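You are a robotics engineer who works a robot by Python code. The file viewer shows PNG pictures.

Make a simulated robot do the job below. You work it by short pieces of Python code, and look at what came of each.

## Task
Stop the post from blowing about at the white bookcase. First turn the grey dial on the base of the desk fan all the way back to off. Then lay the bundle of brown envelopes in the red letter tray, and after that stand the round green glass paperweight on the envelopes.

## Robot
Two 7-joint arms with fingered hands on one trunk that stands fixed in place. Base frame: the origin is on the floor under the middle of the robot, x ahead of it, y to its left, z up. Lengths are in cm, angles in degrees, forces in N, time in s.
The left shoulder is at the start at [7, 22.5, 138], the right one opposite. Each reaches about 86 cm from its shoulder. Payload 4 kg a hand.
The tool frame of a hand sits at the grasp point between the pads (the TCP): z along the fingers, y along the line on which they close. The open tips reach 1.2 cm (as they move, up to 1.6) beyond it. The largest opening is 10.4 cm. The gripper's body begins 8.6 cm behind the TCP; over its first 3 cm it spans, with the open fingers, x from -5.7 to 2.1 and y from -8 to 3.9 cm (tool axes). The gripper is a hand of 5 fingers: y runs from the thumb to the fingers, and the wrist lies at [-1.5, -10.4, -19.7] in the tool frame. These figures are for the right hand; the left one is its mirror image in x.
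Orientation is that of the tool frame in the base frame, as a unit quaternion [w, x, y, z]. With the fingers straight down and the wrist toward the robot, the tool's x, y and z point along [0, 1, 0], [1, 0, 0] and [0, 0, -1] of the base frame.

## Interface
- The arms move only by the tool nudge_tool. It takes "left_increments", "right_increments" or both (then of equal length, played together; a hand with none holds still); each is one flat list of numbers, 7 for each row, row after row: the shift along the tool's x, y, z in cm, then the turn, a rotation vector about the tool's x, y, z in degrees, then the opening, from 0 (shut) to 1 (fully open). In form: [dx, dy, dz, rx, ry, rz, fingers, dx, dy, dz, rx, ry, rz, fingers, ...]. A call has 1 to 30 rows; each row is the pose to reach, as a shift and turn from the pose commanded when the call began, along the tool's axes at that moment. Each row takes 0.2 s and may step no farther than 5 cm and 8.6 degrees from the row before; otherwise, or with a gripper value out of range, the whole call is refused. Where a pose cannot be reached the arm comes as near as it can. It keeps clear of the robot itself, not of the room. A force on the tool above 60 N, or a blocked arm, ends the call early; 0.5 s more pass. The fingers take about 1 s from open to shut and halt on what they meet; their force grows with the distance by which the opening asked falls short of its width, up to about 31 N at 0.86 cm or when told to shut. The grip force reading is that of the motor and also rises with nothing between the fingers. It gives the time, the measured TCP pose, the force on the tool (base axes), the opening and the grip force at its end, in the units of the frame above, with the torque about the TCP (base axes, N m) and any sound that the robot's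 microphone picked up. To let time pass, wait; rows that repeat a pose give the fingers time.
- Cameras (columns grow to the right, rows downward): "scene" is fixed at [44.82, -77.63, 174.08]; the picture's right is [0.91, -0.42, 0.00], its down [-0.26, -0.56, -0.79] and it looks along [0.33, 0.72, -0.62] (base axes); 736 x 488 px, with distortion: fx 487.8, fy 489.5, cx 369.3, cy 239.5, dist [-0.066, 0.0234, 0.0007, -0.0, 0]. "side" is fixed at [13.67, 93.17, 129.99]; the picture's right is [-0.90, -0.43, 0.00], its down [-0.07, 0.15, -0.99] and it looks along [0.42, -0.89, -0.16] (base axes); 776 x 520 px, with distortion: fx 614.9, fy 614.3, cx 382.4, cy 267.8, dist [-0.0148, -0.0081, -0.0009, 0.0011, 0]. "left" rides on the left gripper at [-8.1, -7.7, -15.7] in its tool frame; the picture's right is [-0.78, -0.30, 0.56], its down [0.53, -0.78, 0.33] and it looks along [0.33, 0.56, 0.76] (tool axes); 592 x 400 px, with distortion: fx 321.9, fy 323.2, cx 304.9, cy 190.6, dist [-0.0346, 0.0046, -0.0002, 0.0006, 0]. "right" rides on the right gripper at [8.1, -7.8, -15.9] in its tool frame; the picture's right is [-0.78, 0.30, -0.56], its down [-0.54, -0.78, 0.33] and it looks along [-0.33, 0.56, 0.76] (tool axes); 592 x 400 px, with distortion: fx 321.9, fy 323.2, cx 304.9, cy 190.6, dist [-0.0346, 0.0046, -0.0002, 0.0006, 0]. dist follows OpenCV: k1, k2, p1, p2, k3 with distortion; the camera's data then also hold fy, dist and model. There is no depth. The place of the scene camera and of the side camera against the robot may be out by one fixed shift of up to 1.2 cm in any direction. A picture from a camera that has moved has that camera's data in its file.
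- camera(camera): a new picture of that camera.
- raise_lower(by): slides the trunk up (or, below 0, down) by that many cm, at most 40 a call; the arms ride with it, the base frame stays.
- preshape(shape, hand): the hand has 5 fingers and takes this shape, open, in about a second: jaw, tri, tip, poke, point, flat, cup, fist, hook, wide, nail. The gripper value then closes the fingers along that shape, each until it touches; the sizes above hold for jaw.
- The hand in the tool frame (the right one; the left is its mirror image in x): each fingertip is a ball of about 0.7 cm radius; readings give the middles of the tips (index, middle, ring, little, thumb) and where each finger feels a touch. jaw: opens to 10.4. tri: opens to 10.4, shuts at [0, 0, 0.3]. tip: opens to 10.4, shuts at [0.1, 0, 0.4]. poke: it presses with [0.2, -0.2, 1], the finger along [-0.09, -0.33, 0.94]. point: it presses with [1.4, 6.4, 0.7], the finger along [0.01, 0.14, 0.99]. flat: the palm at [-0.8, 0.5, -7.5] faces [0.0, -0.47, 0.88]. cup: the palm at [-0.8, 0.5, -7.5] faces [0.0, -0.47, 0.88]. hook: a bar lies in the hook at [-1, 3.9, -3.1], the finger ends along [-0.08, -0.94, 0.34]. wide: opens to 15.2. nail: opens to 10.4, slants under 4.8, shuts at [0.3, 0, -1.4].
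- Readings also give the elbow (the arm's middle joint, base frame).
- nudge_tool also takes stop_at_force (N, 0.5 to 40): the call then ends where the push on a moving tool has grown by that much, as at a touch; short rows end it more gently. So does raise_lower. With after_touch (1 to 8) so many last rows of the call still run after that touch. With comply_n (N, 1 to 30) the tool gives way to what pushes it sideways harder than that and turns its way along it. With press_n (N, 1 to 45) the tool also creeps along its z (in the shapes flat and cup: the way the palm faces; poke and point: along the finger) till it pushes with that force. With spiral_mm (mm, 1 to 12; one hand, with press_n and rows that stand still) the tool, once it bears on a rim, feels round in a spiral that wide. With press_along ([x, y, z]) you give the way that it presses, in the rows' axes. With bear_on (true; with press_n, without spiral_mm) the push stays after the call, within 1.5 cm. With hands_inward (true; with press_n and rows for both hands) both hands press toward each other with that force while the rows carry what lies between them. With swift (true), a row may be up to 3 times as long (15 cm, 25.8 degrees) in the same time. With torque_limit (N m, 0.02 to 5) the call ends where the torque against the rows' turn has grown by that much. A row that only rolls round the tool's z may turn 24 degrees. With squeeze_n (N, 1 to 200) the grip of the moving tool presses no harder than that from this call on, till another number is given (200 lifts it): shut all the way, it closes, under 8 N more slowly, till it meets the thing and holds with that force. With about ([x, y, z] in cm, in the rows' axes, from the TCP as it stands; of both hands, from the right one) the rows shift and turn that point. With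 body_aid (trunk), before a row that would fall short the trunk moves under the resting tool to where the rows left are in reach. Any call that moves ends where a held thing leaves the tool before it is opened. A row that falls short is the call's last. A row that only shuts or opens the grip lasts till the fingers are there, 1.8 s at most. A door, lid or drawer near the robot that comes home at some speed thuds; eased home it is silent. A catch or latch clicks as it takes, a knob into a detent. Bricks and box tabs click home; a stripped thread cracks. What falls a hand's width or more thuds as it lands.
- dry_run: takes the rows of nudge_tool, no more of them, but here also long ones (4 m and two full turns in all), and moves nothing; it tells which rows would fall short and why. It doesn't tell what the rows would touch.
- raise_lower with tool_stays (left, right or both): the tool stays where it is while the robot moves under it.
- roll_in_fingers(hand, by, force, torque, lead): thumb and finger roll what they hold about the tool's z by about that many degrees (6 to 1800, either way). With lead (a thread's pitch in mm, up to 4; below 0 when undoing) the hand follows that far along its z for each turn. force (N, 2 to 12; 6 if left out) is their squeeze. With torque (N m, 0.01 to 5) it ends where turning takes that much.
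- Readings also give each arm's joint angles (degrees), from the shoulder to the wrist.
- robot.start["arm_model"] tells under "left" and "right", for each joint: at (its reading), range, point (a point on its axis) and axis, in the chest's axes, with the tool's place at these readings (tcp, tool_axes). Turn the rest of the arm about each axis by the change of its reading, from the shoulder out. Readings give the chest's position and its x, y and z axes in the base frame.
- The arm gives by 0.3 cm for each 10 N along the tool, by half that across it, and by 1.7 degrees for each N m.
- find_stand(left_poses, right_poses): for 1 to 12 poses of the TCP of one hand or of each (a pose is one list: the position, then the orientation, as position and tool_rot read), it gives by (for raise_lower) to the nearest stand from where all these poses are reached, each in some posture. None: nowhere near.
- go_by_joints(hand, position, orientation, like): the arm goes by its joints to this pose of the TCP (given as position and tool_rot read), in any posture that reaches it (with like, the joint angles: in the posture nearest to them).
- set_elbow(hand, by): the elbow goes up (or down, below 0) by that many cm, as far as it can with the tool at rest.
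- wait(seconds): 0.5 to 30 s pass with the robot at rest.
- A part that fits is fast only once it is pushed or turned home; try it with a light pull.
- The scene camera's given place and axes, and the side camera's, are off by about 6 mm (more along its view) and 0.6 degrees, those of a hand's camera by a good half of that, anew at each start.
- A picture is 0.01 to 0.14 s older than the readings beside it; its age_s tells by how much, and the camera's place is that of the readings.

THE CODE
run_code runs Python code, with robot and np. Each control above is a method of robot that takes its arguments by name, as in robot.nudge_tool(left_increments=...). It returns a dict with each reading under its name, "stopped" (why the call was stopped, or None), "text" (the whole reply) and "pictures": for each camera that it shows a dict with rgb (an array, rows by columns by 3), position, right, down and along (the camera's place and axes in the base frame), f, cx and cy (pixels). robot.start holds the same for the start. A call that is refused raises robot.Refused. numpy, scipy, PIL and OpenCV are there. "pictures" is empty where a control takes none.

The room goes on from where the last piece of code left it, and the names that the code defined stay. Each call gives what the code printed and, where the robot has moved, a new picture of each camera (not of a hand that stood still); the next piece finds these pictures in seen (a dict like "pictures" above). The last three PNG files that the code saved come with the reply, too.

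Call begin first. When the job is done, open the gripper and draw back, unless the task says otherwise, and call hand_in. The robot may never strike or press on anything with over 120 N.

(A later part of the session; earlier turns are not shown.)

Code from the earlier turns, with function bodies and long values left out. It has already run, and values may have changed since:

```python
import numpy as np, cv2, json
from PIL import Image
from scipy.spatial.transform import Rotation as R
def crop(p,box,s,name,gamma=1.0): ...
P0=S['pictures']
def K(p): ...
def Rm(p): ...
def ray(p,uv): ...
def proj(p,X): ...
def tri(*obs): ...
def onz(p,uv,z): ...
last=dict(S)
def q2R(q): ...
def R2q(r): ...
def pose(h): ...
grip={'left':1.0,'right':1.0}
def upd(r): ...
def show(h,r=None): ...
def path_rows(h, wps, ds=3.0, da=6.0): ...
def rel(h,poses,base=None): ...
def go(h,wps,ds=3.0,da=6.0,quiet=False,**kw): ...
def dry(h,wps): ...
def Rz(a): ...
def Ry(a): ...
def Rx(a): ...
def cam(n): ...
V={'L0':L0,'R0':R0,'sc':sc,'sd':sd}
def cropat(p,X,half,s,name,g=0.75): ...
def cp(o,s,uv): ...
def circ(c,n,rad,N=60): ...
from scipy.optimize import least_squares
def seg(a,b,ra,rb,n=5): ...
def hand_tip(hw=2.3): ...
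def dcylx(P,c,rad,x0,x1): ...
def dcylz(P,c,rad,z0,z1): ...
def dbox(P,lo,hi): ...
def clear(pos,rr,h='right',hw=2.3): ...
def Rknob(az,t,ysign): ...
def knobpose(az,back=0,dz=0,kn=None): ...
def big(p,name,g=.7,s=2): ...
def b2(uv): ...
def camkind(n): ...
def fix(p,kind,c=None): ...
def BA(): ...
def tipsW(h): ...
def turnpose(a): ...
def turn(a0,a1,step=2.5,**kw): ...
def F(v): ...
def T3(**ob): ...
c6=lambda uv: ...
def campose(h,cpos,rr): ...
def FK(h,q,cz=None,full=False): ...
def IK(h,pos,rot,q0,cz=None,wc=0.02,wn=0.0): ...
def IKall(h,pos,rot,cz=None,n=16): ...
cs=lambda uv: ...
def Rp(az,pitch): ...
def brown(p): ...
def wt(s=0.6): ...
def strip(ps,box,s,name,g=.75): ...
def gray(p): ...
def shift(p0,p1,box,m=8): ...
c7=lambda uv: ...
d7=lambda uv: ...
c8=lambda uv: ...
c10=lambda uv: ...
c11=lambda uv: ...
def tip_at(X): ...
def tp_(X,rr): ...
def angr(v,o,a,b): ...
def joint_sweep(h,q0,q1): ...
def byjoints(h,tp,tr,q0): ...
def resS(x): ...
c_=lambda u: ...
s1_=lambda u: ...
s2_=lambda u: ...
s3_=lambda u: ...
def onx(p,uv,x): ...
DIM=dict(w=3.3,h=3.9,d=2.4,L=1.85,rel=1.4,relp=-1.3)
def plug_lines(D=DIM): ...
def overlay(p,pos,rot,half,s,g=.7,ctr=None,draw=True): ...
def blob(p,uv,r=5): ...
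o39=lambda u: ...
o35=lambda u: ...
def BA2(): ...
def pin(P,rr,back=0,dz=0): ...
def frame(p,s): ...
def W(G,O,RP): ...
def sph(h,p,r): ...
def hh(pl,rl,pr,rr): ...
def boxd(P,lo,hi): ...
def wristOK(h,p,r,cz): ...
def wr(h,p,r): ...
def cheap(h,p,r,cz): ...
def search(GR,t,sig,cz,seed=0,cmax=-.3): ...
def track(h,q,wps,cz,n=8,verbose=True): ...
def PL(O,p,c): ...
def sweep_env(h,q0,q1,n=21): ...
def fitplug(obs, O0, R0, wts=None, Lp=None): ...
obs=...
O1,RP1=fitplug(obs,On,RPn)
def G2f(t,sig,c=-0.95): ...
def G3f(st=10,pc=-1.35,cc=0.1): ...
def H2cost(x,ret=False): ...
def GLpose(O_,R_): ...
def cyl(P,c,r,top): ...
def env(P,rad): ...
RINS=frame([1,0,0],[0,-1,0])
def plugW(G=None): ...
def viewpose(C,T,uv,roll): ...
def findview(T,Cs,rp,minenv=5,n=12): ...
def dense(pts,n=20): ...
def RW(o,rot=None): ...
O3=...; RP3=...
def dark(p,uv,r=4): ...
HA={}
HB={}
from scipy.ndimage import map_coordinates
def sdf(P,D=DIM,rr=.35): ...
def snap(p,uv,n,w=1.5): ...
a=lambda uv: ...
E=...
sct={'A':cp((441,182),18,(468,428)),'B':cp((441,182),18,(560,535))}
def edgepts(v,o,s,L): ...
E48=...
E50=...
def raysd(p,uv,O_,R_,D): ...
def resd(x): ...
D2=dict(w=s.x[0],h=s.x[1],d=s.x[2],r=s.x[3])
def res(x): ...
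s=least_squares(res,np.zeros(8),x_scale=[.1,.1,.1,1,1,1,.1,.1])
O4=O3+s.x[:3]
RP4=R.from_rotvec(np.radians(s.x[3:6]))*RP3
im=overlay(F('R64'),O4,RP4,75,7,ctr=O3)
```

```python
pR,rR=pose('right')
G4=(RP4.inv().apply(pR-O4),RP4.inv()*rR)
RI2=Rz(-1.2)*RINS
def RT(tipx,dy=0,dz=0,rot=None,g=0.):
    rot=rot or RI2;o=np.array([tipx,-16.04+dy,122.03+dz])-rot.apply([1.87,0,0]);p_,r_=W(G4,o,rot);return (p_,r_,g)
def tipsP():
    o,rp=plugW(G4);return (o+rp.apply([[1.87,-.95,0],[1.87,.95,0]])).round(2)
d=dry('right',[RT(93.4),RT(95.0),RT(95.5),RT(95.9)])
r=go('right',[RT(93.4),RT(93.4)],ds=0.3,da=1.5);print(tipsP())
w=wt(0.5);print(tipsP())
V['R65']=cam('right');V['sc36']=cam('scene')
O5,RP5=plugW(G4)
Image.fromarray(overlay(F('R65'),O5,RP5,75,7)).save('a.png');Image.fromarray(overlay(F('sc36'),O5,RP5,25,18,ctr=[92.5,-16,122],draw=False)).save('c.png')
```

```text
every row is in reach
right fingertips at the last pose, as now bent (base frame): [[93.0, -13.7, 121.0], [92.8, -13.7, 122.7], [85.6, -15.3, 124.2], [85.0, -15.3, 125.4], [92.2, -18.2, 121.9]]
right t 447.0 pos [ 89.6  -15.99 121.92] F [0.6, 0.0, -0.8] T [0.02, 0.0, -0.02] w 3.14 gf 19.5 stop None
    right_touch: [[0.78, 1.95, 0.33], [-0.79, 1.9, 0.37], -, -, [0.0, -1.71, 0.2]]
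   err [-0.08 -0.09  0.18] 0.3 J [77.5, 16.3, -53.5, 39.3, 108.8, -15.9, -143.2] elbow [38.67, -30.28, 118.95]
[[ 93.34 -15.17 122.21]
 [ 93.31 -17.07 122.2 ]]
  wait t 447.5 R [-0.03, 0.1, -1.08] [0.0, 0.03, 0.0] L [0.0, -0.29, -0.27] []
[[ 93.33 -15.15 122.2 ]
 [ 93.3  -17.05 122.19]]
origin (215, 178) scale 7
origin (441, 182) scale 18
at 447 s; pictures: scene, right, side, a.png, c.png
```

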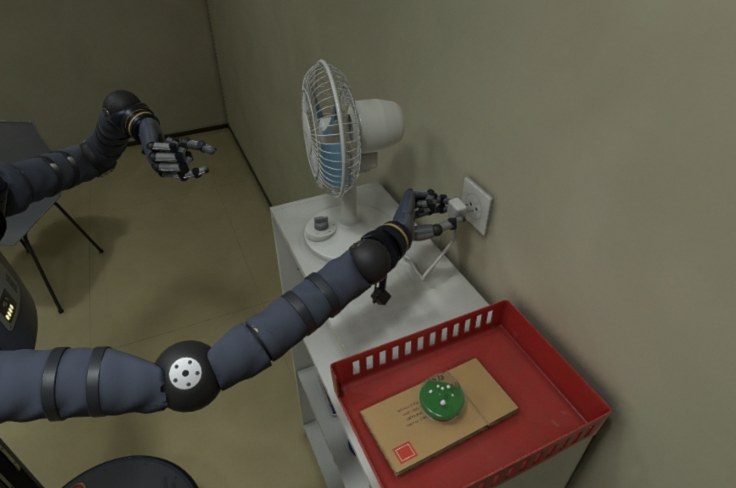

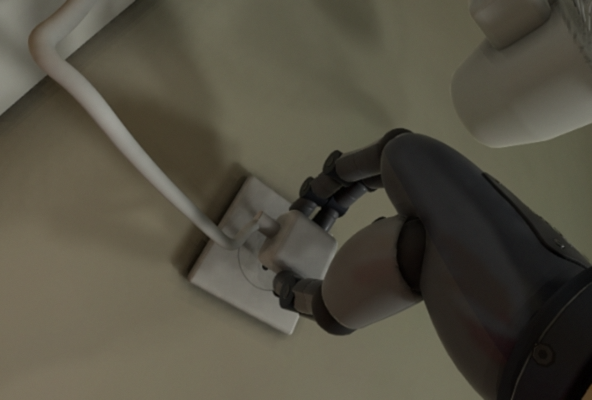

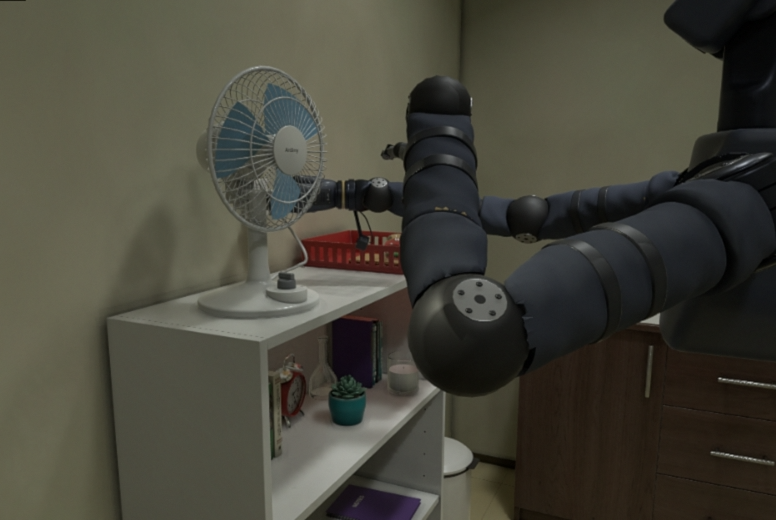

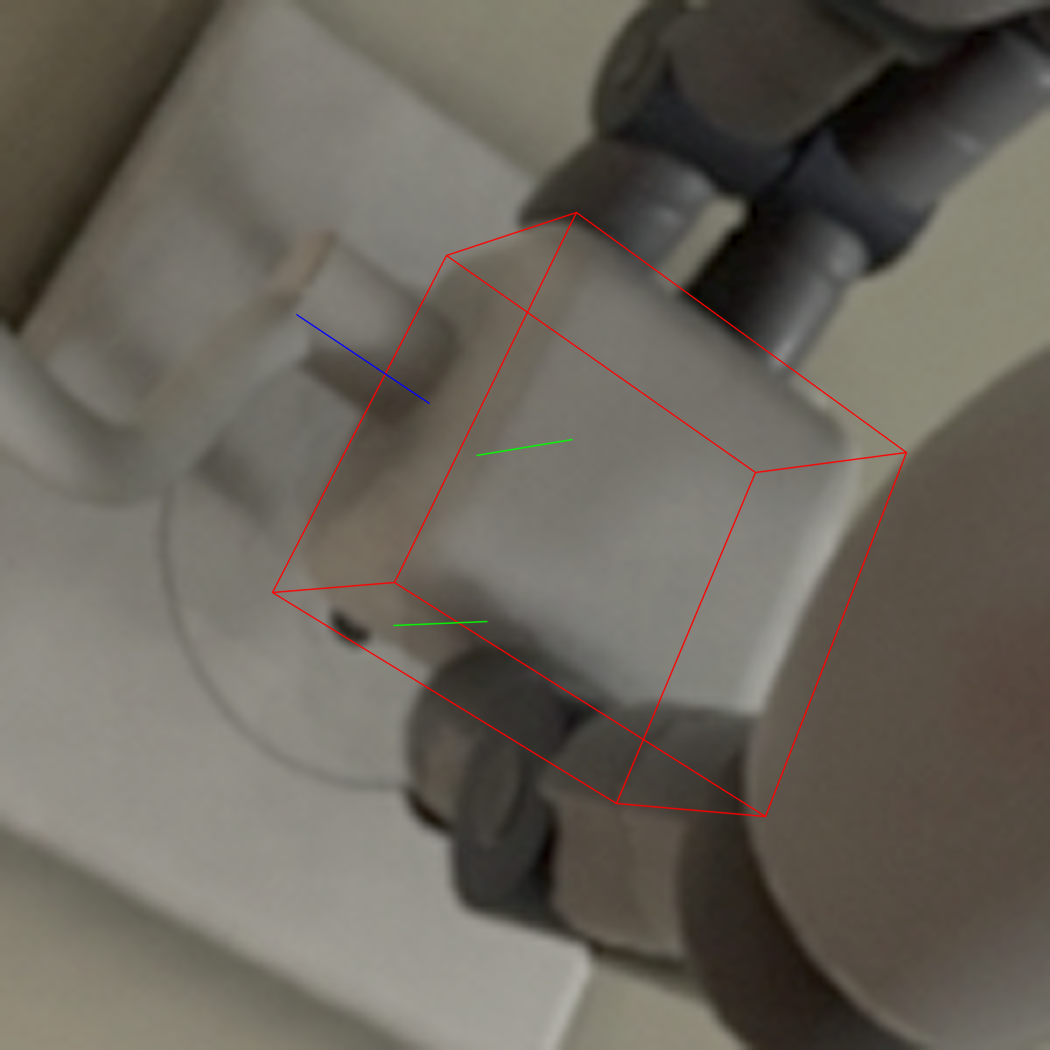

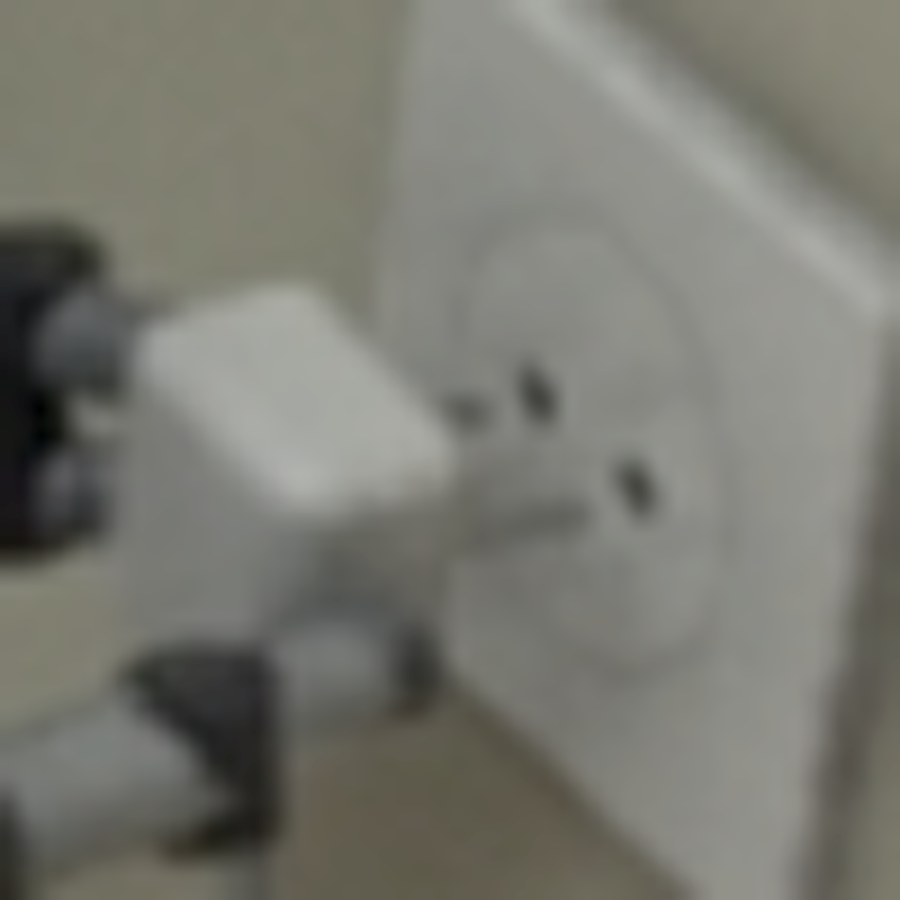

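```python
def push(dist,step=0.15,g=0.,lat=(0,0),**kw):
    pR,rR=pose('right');n=int(np.ceil(abs(dist)/step));rows=[]
    for i in range(1,n+1): rows+=list(rR.inv().apply(np.array([dist,lat[0],lat[1]])*i/n))+[0,0,0,g]
    r=upd(robot.nudge_tool(right_increments=[float(x) for x in rows],**kw));show('right',r);print('   tips',tipsP().tolist(),'J',last['right_joint angles']);return r
r=push(1.5,stop_at_force=6)
w=wt(0.5);print(tipsP())
V['R66']=cam('right');V['sc37']=cam('scene')
Image.fromarray(overlay(F('R66'),O5,RP5,75,7,draw=False)).save('a.png');Image.fromarray(overlay(F('sc37'),O5,RP5,25,18,ctr=[92.5,-16,122],draw=False)).save('c.png')
```

```text
right t 449.8 pos [ 90.73 -15.94 121.72] F [2.0, 0.5, -0.7] T [-0.07, 0.01, 0.04] w 3.13 gf 20.1 stop stopped in row 9 (right hand): the force on the tool changed by as much as was asked; the commanded pose now lies on the row's line, as far along as the tool got
    right_touch: [[0.85, 2.02, 0.44], [-0.84, 1.91, 0.4], -, -, [0.0, -1.7, 0.3]]
    stopped in row 9 (right hand): the force on the tool changed by as much as was asked; the commanded pose now lies on the row's line, as far along as the tool got
   tips [[94.47, -15.12, 122.0], [94.44, -17.02, 122.01]] J [78.5, 12.1, -47.4, 31.6, 111.2, -19.3, -152.6]
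  wait t 450.3 R [-0.45, 0.3, -0.86] [-0.04, 0.02, 0.07] L [-0.38, -0.06, -0.08] []
[[ 94.49 -15.11 122.05]
 [ 94.46 -17.01 122.06]]
origin (224, 177) scale 7
origin (441, 182) scale 18
at 450 s; pictures: scene, right, side, a.png, c.png
```

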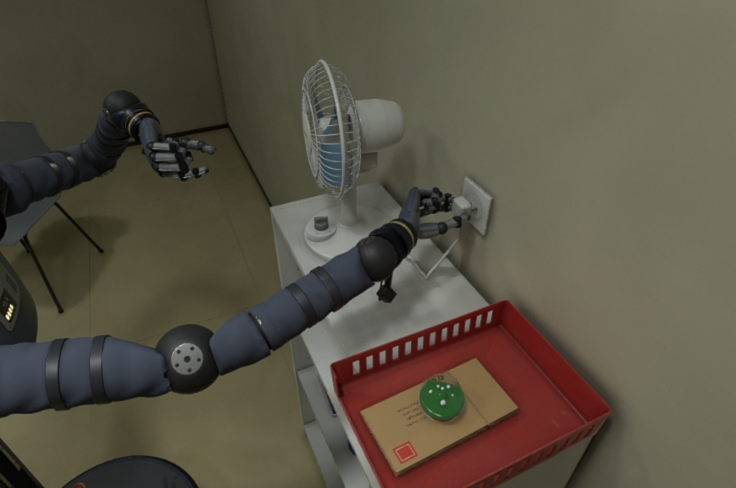

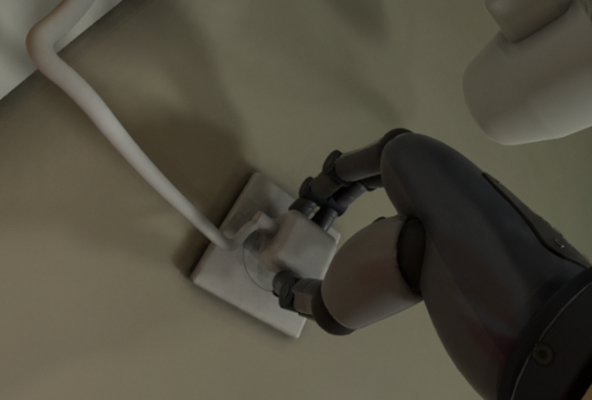

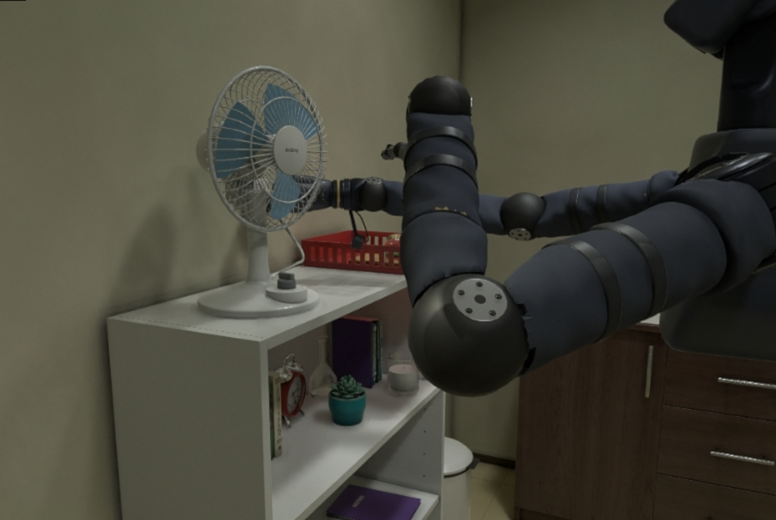

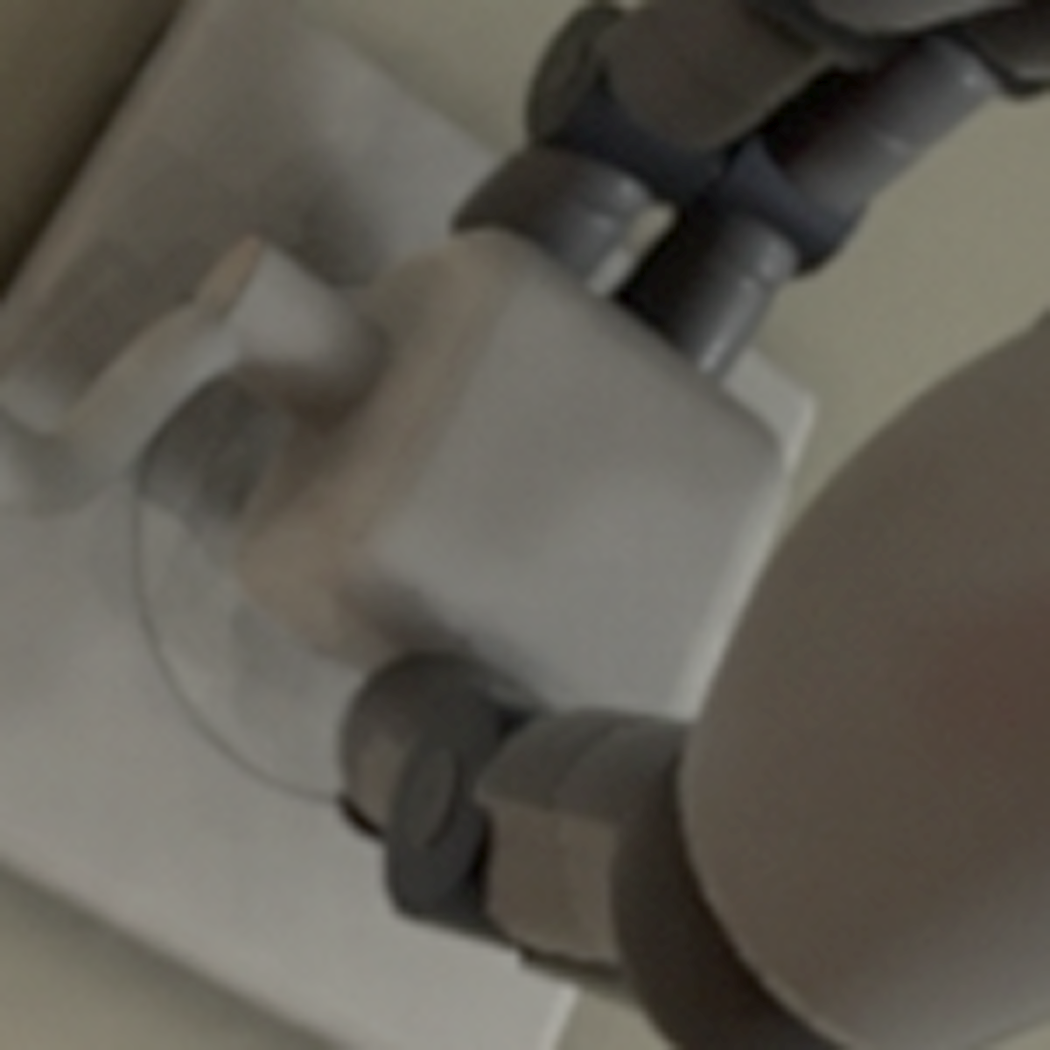

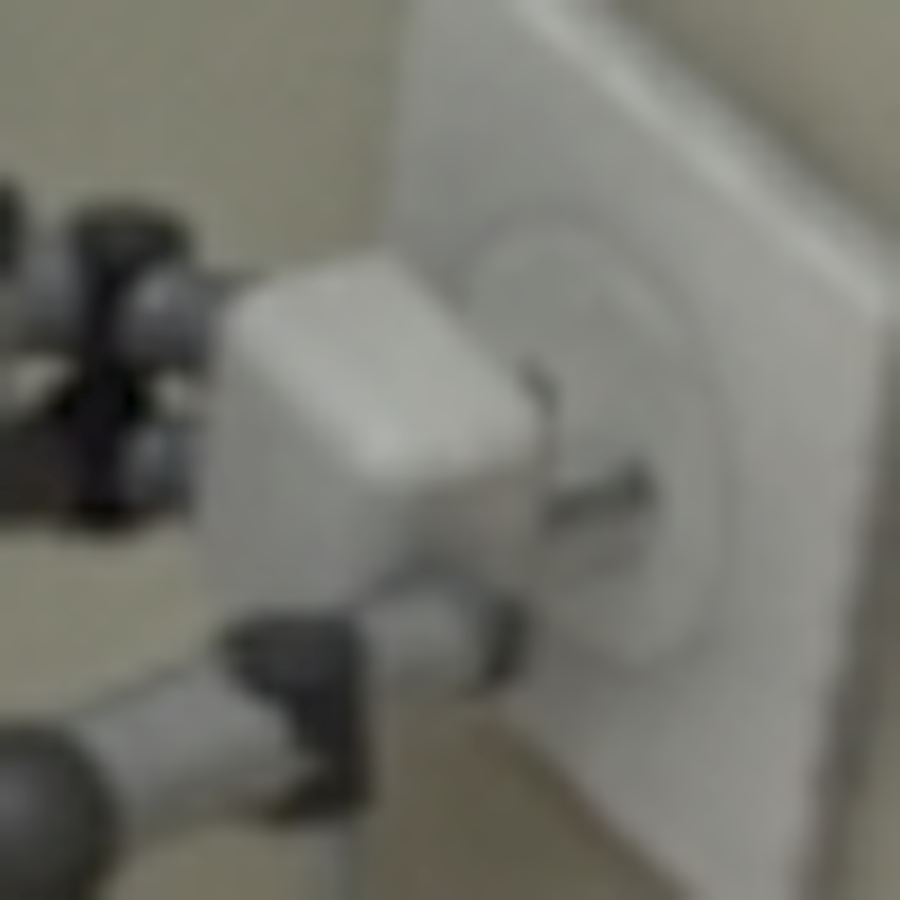

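```python
pR,rR=pose('right')
d=dry('right',[(pR+[x,0,0],rR,0.) for x in (.8,1.2,1.5,1.8,2.1)])
r=push(1.5,stop_at_force=22,squeeze_n=27)
w=wt(0.5);print(tipsP())
V['R67']=cam('right');V['sc38']=cam('scene')
Image.fromarray(overlay(F('R67'),O5,RP5,75,7,draw=False)).save('a.png');Image.fromarray(overlay(F('sc38'),O5,RP5,25,18,ctr=[92.5,-16,122],draw=False)).save('c.png')
```

```text
right hand would fall short: row 4, 5 (row 4: joint 7 at its end (1 is at the shoulder); short by 0.4 cm and 0.0 degrees; no clear posture reaches the last pose from here; with body_aid the robot looks for a place from which the rows are in reach)
right fingertips at the last pose, as now bent (base frame): [[93.7, -13.7, 121.0], [93.5, -13.7, 122.6], [86.3, -15.3, 124.2], [85.7, -15.3, 125.4], [92.9, -18.2, 121.9]]
right t 454.4 pos [ 92.14 -15.74 121.92] F [-17.0, -0.7, -4.8] T [-0.03, 0.07, 0.0] w 2.99 gf 26.6 stop None
    right_touch: [[0.93, 1.86, 0.38], [-0.84, 1.81, 0.34], -, -, [0.01, -1.81, 0.18]]
   tips [[95.88, -14.91, 122.2], [95.85, -16.81, 122.19]] J [85.6, 3.2, -31.5, 9.9, 113.6, -27.1, -173.1]
  wait t 455.0 R [-10.03, 0.49, -3.41] [-0.05, 0.05, 0.01] L [-0.03, 0.23, 0.11] []
[[ 95.84 -14.92 122.18]
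 [ 95.81 -16.82 122.19]]
origin (233, 177) scale 7
origin (441, 182) scale 18
at 455 s; pictures: scene, right, side, a.png, c.png
```

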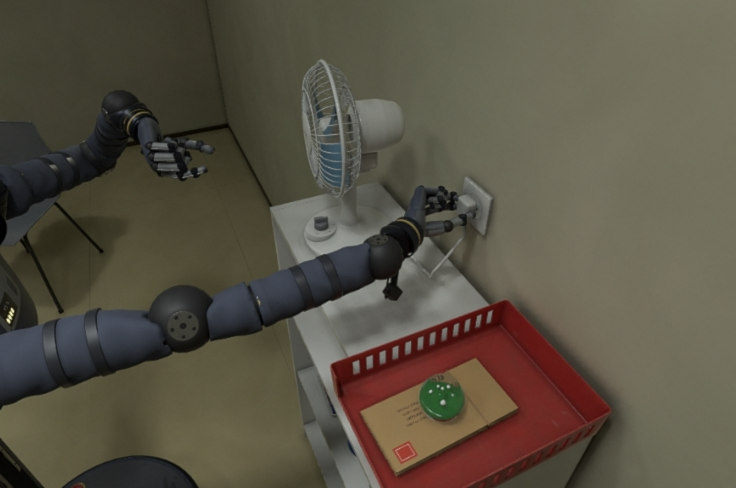

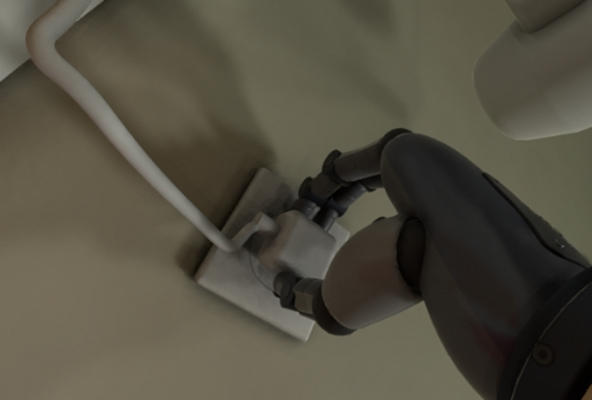

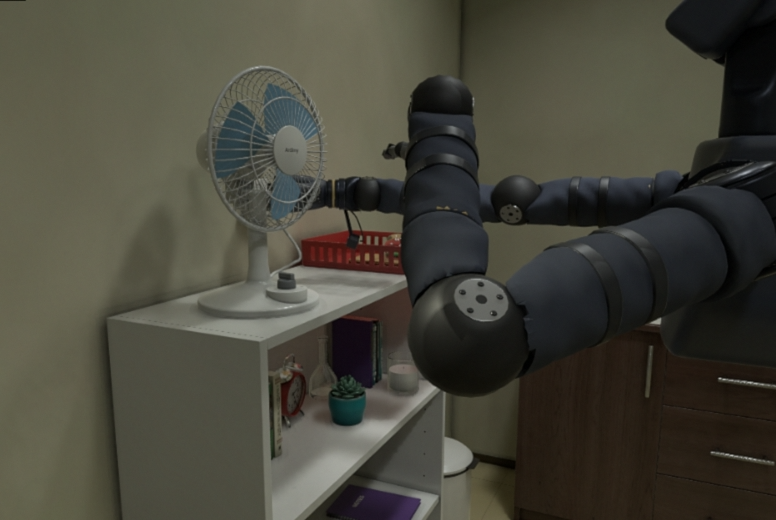

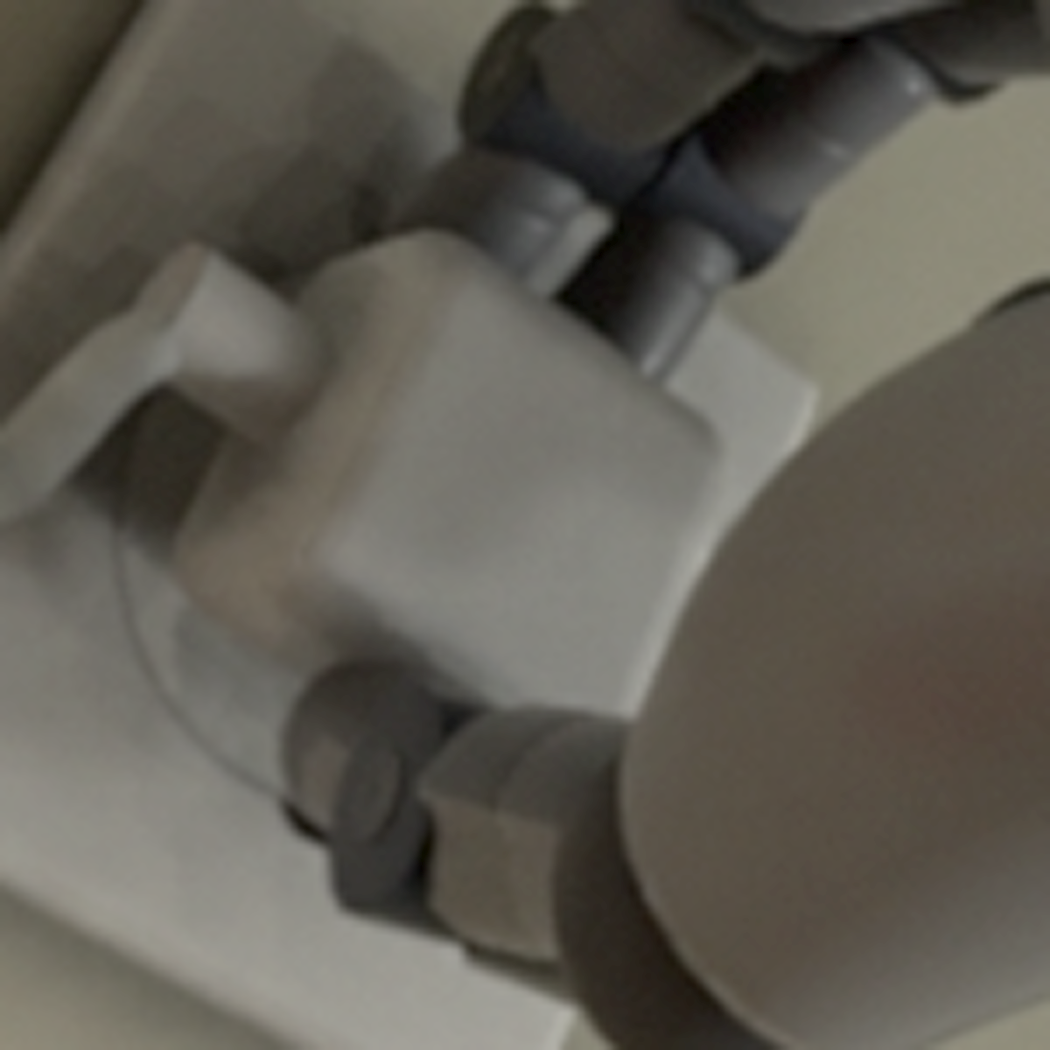

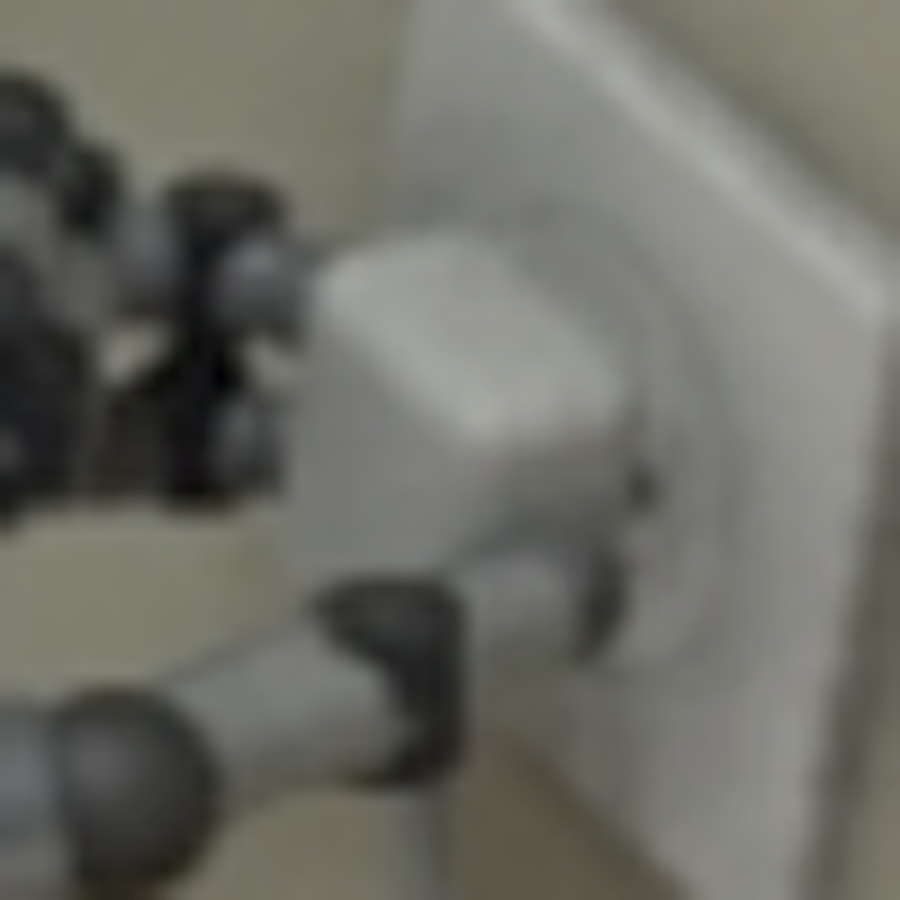

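```python
rows=[]
for g in (.3,.34,.38,.42,.42): rows+=[0,0,0,0,0,0,g]
r=upd(robot.nudge_tool(right_increments=rows));grip['right']=.42;show('right',r)
r=push(-4.5,step=.5,g=.42,stop_at_force=5)
w=wt(0.5)
V['R68']=cam('right');V['sc39']=cam('scene')
print(type(P0),P0.keys() if isinstance(P0,dict) else None)
s0=P0['scene'] if 'scene' in P0 else P0['sc']
strip([s0,V['sc39']],(441,182,491,232),12,'c.png',.7);big(V['R68'],'a.png')
```

```text
right t 457.1 pos [ 92.11 -15.92 121.71] F [-0.5, 0.1, 0.3] T [0.01, 0.03, -0.01] w 4.41 gf 0.2 stop None
right t 459.3 pos [ 87.77 -16.   121.81] F [0.8, 0.7, -0.4] T [-0.02, -0.03, -0.01] w 4.41 gf 0.1 stop None
   tips [[91.51, -15.18, 122.1], [91.48, -17.08, 122.1]] J [76.3, 21.3, -56.3, 50.0, 90.5, -14.1, -120.7]
  wait t 459.8 R [0.11, -0.13, 0.42] [0.03, -0.02, -0.02] L [0.1, -0.03, 0.35] []
<class 'dict'> dict_keys(['scene', 'right', 'left', 'side'])
at 460 s; pictures: scene, right, side, c.png, a.png
```

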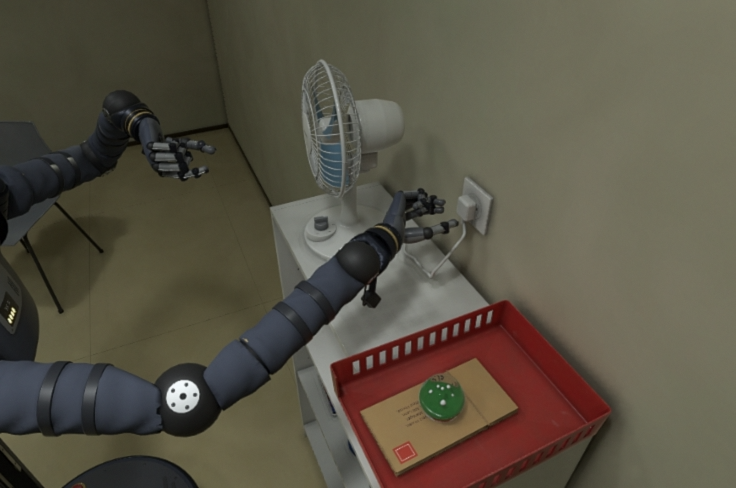

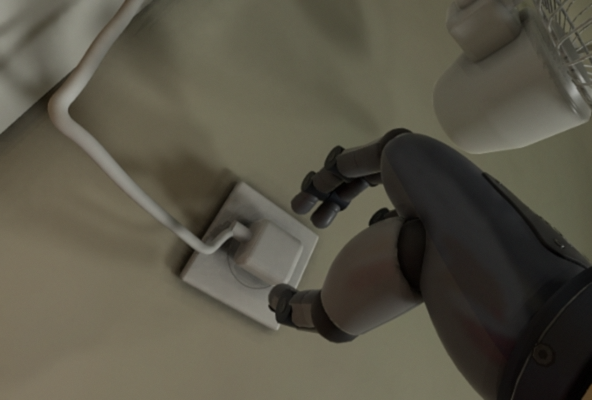

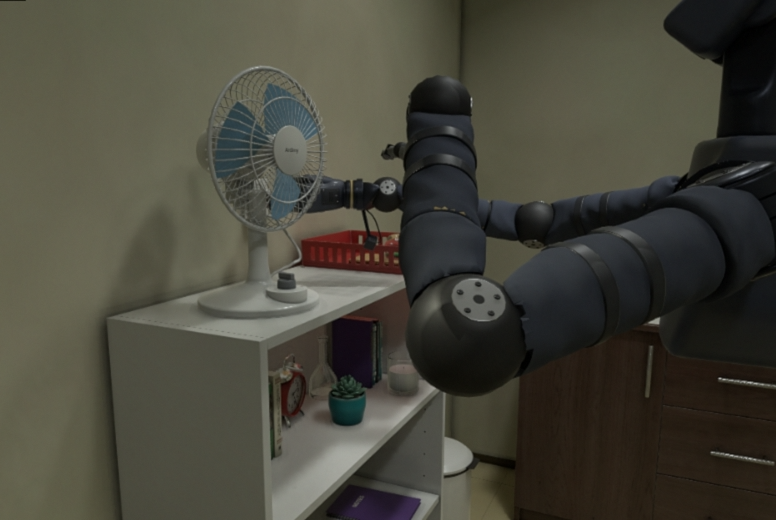

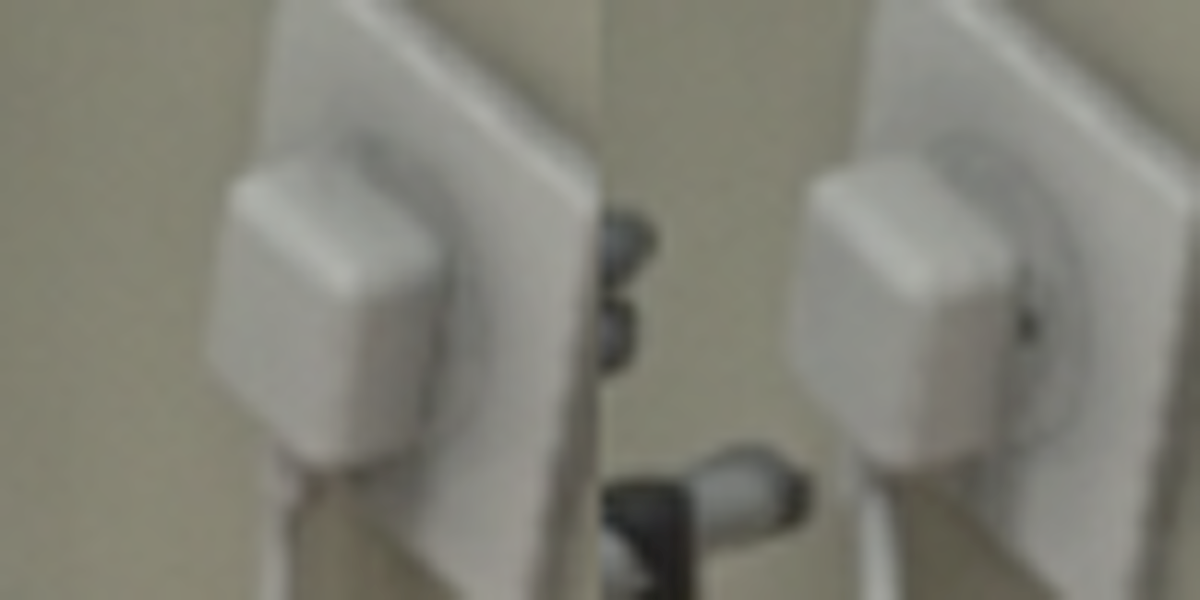

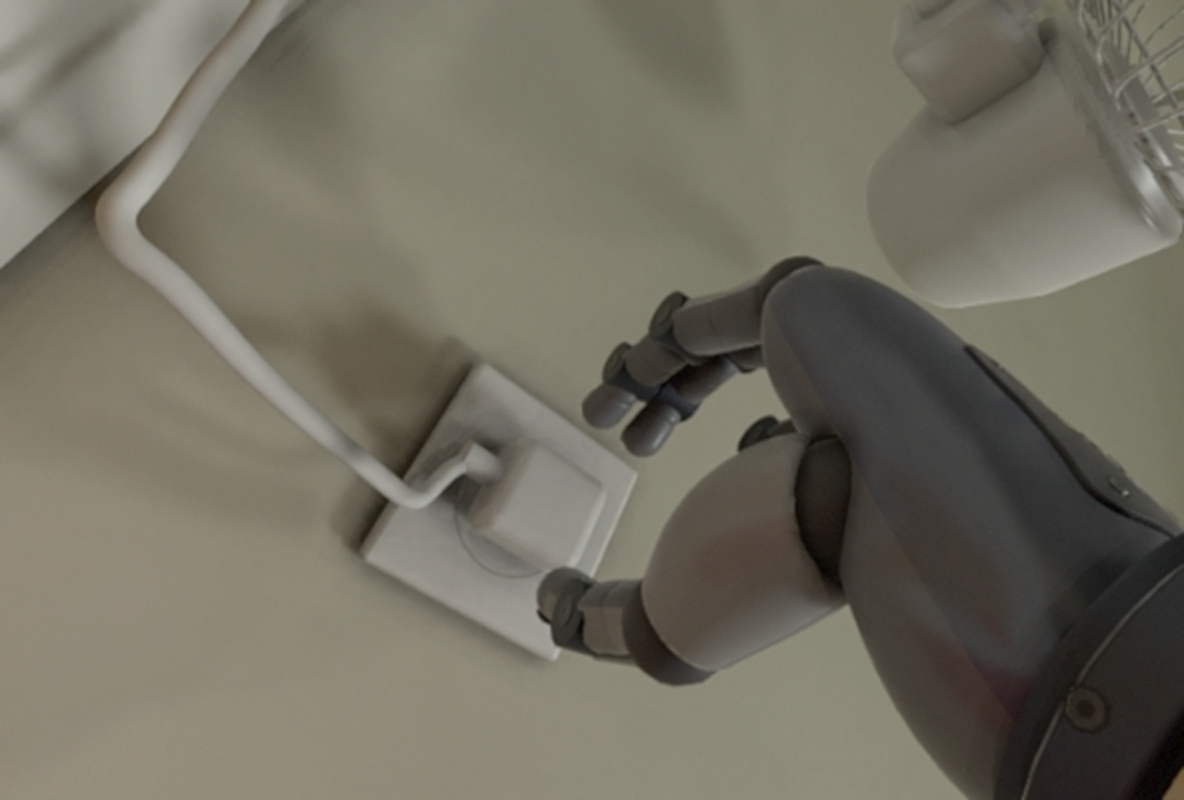

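```python
pR,rR=pose('right');rr=Rknob(-14,90,1)
r=go('right',[(pR+[-.5,0,0],rR,0.2),(pR+[-.5,0,0],rr,0.03),(pR+[-.5,0,0],rr,0.03),(pR+[-.5,0,0],rr,0.03)],da=3,squeeze_n=10)
tw=tipsW('right');print(tw)
off=np.array([89.6,-16.04,122.03])-(tw[0]+tw[1])/2
pR,rR=pose('right')
d=dry('right',[(pR+off,rr,.03),(pR+off+[2.2,0,0],rr,.03)])
if 'every row' in d['text']:
    r=go('right',[(pR+off,rr,.03)],ds=.6,stop_at_force=4);print(tipsW('right')[[0,1,4]])
    r=push(1.3,g=.03,stop_at_force=5);print(tipsW('right')[[0,1,4]])
    V['R69']=cam('right');V['sc40']=cam('scene');big(V['R69'],'a.png');strip([s0,V['sc40']],(441,182,491,232),12,'c.png',.7)
```

```text
right t 461.2 pos [ 87.44 -15.92 121.76] F [0.3, 0.5, 0.1] T [0.01, 0.02, -0.02] w 0.63 gf 5.0 stop None
   err [ 0.15  0.06 -0.07] 0.3 J [74.5, 20.9, -54.0, 54.9, 51.5, -15.0, -82.1] elbow [37.73, -32.62, 116.11]
[[ 88.06 -15.16 120.85]
 [ 88.   -15.09 122.52]
 [ 81.93 -15.24 124.25]
 [ 81.23 -15.21 125.43]
 [ 87.49 -17.16 121.78]]
every row is in reach
right fingertips at the last pose, as now bent (base frame): [[91.7, -16.1, 121.3], [91.7, -16.0, 123.0], [85.5, -16.2, 124.7], [84.8, -16.1, 125.8], [91.0, -18.1, 122.2]]
right t 462.4 pos [ 88.81 -17.02 122.26] F [0.2, 0.1, 0.9] T [0.0, 0.0, 0.0] w 0.06 gf 0.0 stop None
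   err [-0.2  -0.18  0.16] 0.3 J [79.9, 20.7, -63.6, 48.1, 64.3, -10.1, -87.1] elbow [38.37, -32.25, 118.87]
[[ 89.44 -16.37 121.35]
 [ 89.39 -16.31 123.24]
 [ 88.93 -17.95 122.33]]
right t 465.2 pos [ 89.89 -16.74 122.31] F [-5.6, -0.2, -0.7] T [0.0, 0.02, 0.03] w 0.01 gf 0.0 stop stopped in row 9 (right hand): the force on the tool changed by as much as was asked; the commanded pose now lies on the row's line, as far along as the tool got
    right_touch: [[0.46, 1.02, 1.11], -, -, -, -]
    stopped in row 9 (right hand): the force on the tool changed by as much as was asked; the commanded pose now lies on the row's line, as far along as the tool got
   tips [[93.7, -16.3, 122.54], [93.48, -18.19, 122.49]] J [82.5, 18.3, -67.8, 41.5, 87.1, -8.0, -106.8]
[[ 90.52 -16.09 121.4 ]
 [ 90.47 -16.03 123.29]
 [ 90.01 -17.67 122.38]]
at 465 s; pictures: scene, right, side, a.png, c.png
```

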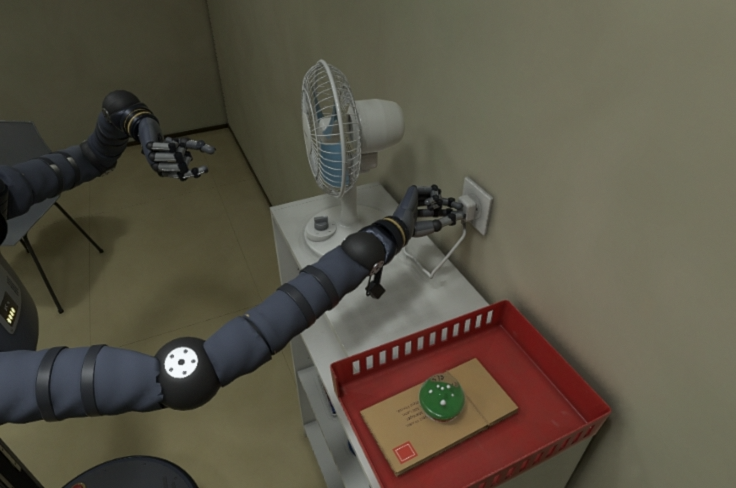

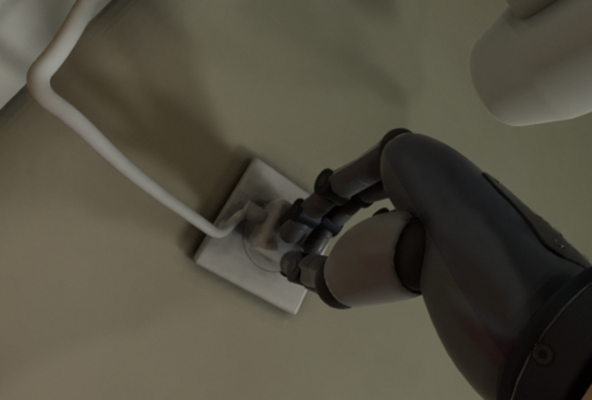

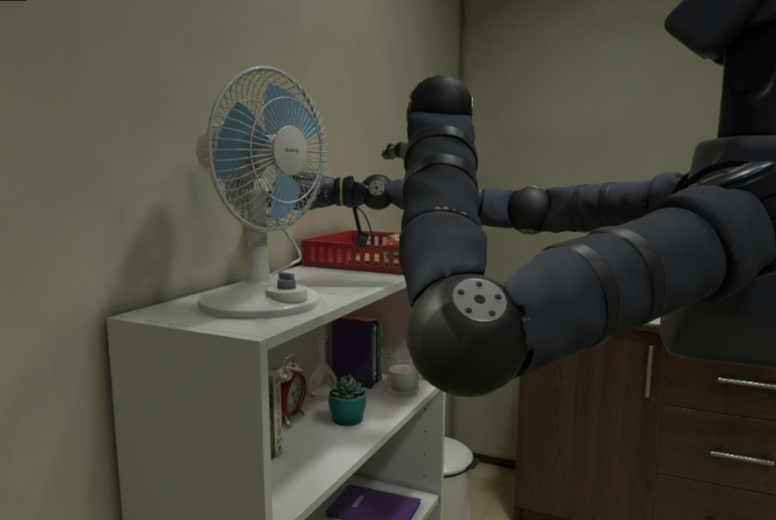

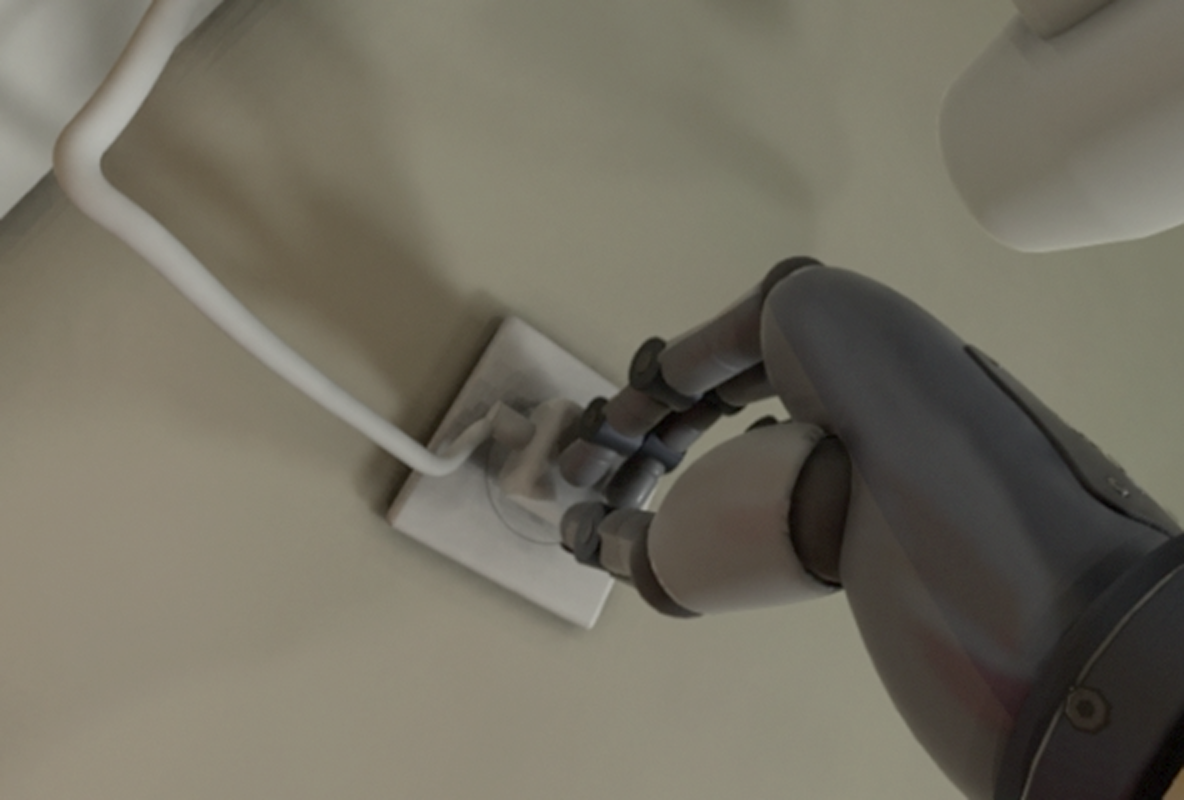

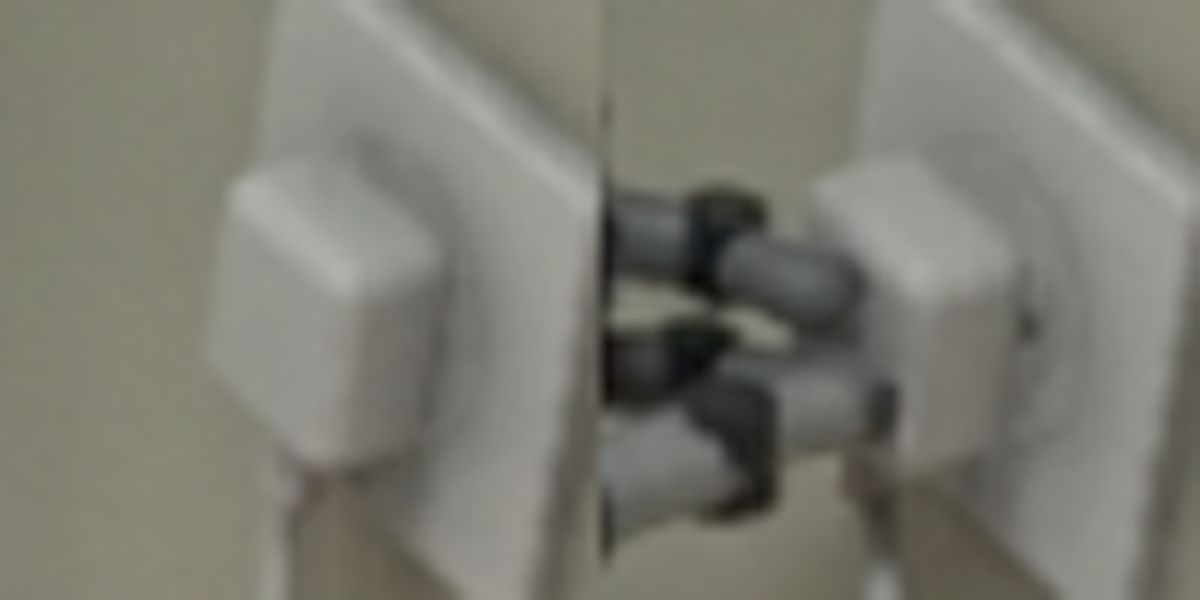

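```python
r=push(1.3,step=.1,g=.03,stop_at_force=22);print(tipsW('right')[[0,1,4]])
w=wt(0.6);print(pose('right')[0])
V['sc41']=cam('scene');strip([s0,V['sc40'],V['sc41']],(441,182,491,232),10,'c.png',.7)
```

```text
right t 468.4 pos [ 90.3  -16.84 122.22] F [-17.9, -3.4, 1.8] T [-0.02, 0.02, 0.04] w 0.21 gf 0.2 stop stopped in row 13 (right hand): the force on the tool changed by as much as was asked; the commanded pose now lies on the row's line, as far along as the tool got
    right_touch: [[0.52, 1.06, 1.14], [-1.32, 0.78, 1.25], -, -, -]
    heard: snap
    stopped in row 13 (right hand): the force on the tool changed by as much as was asked; the commanded pose now lies on the row's line, as far along as the tool got
   tips [[94.1, -16.38, 122.46], [93.9, -18.26, 122.41]] J [80.5, 14.6, -57.7, 35.9, 97.5, -11.7, -127.1]
[[ 90.9  -16.04 121.32]
 [ 90.95 -15.95 123.11]
 [ 90.42 -17.77 122.29]]
  wait t 469.0 R [-17.36, -3.19, 1.08] [0.0, 0.03, 0.08] L [-0.25, 0.15, 0.07] []
[ 90.27 -16.82 122.25]
at 469 s; pictures: scene, right, left, side, c.png
```

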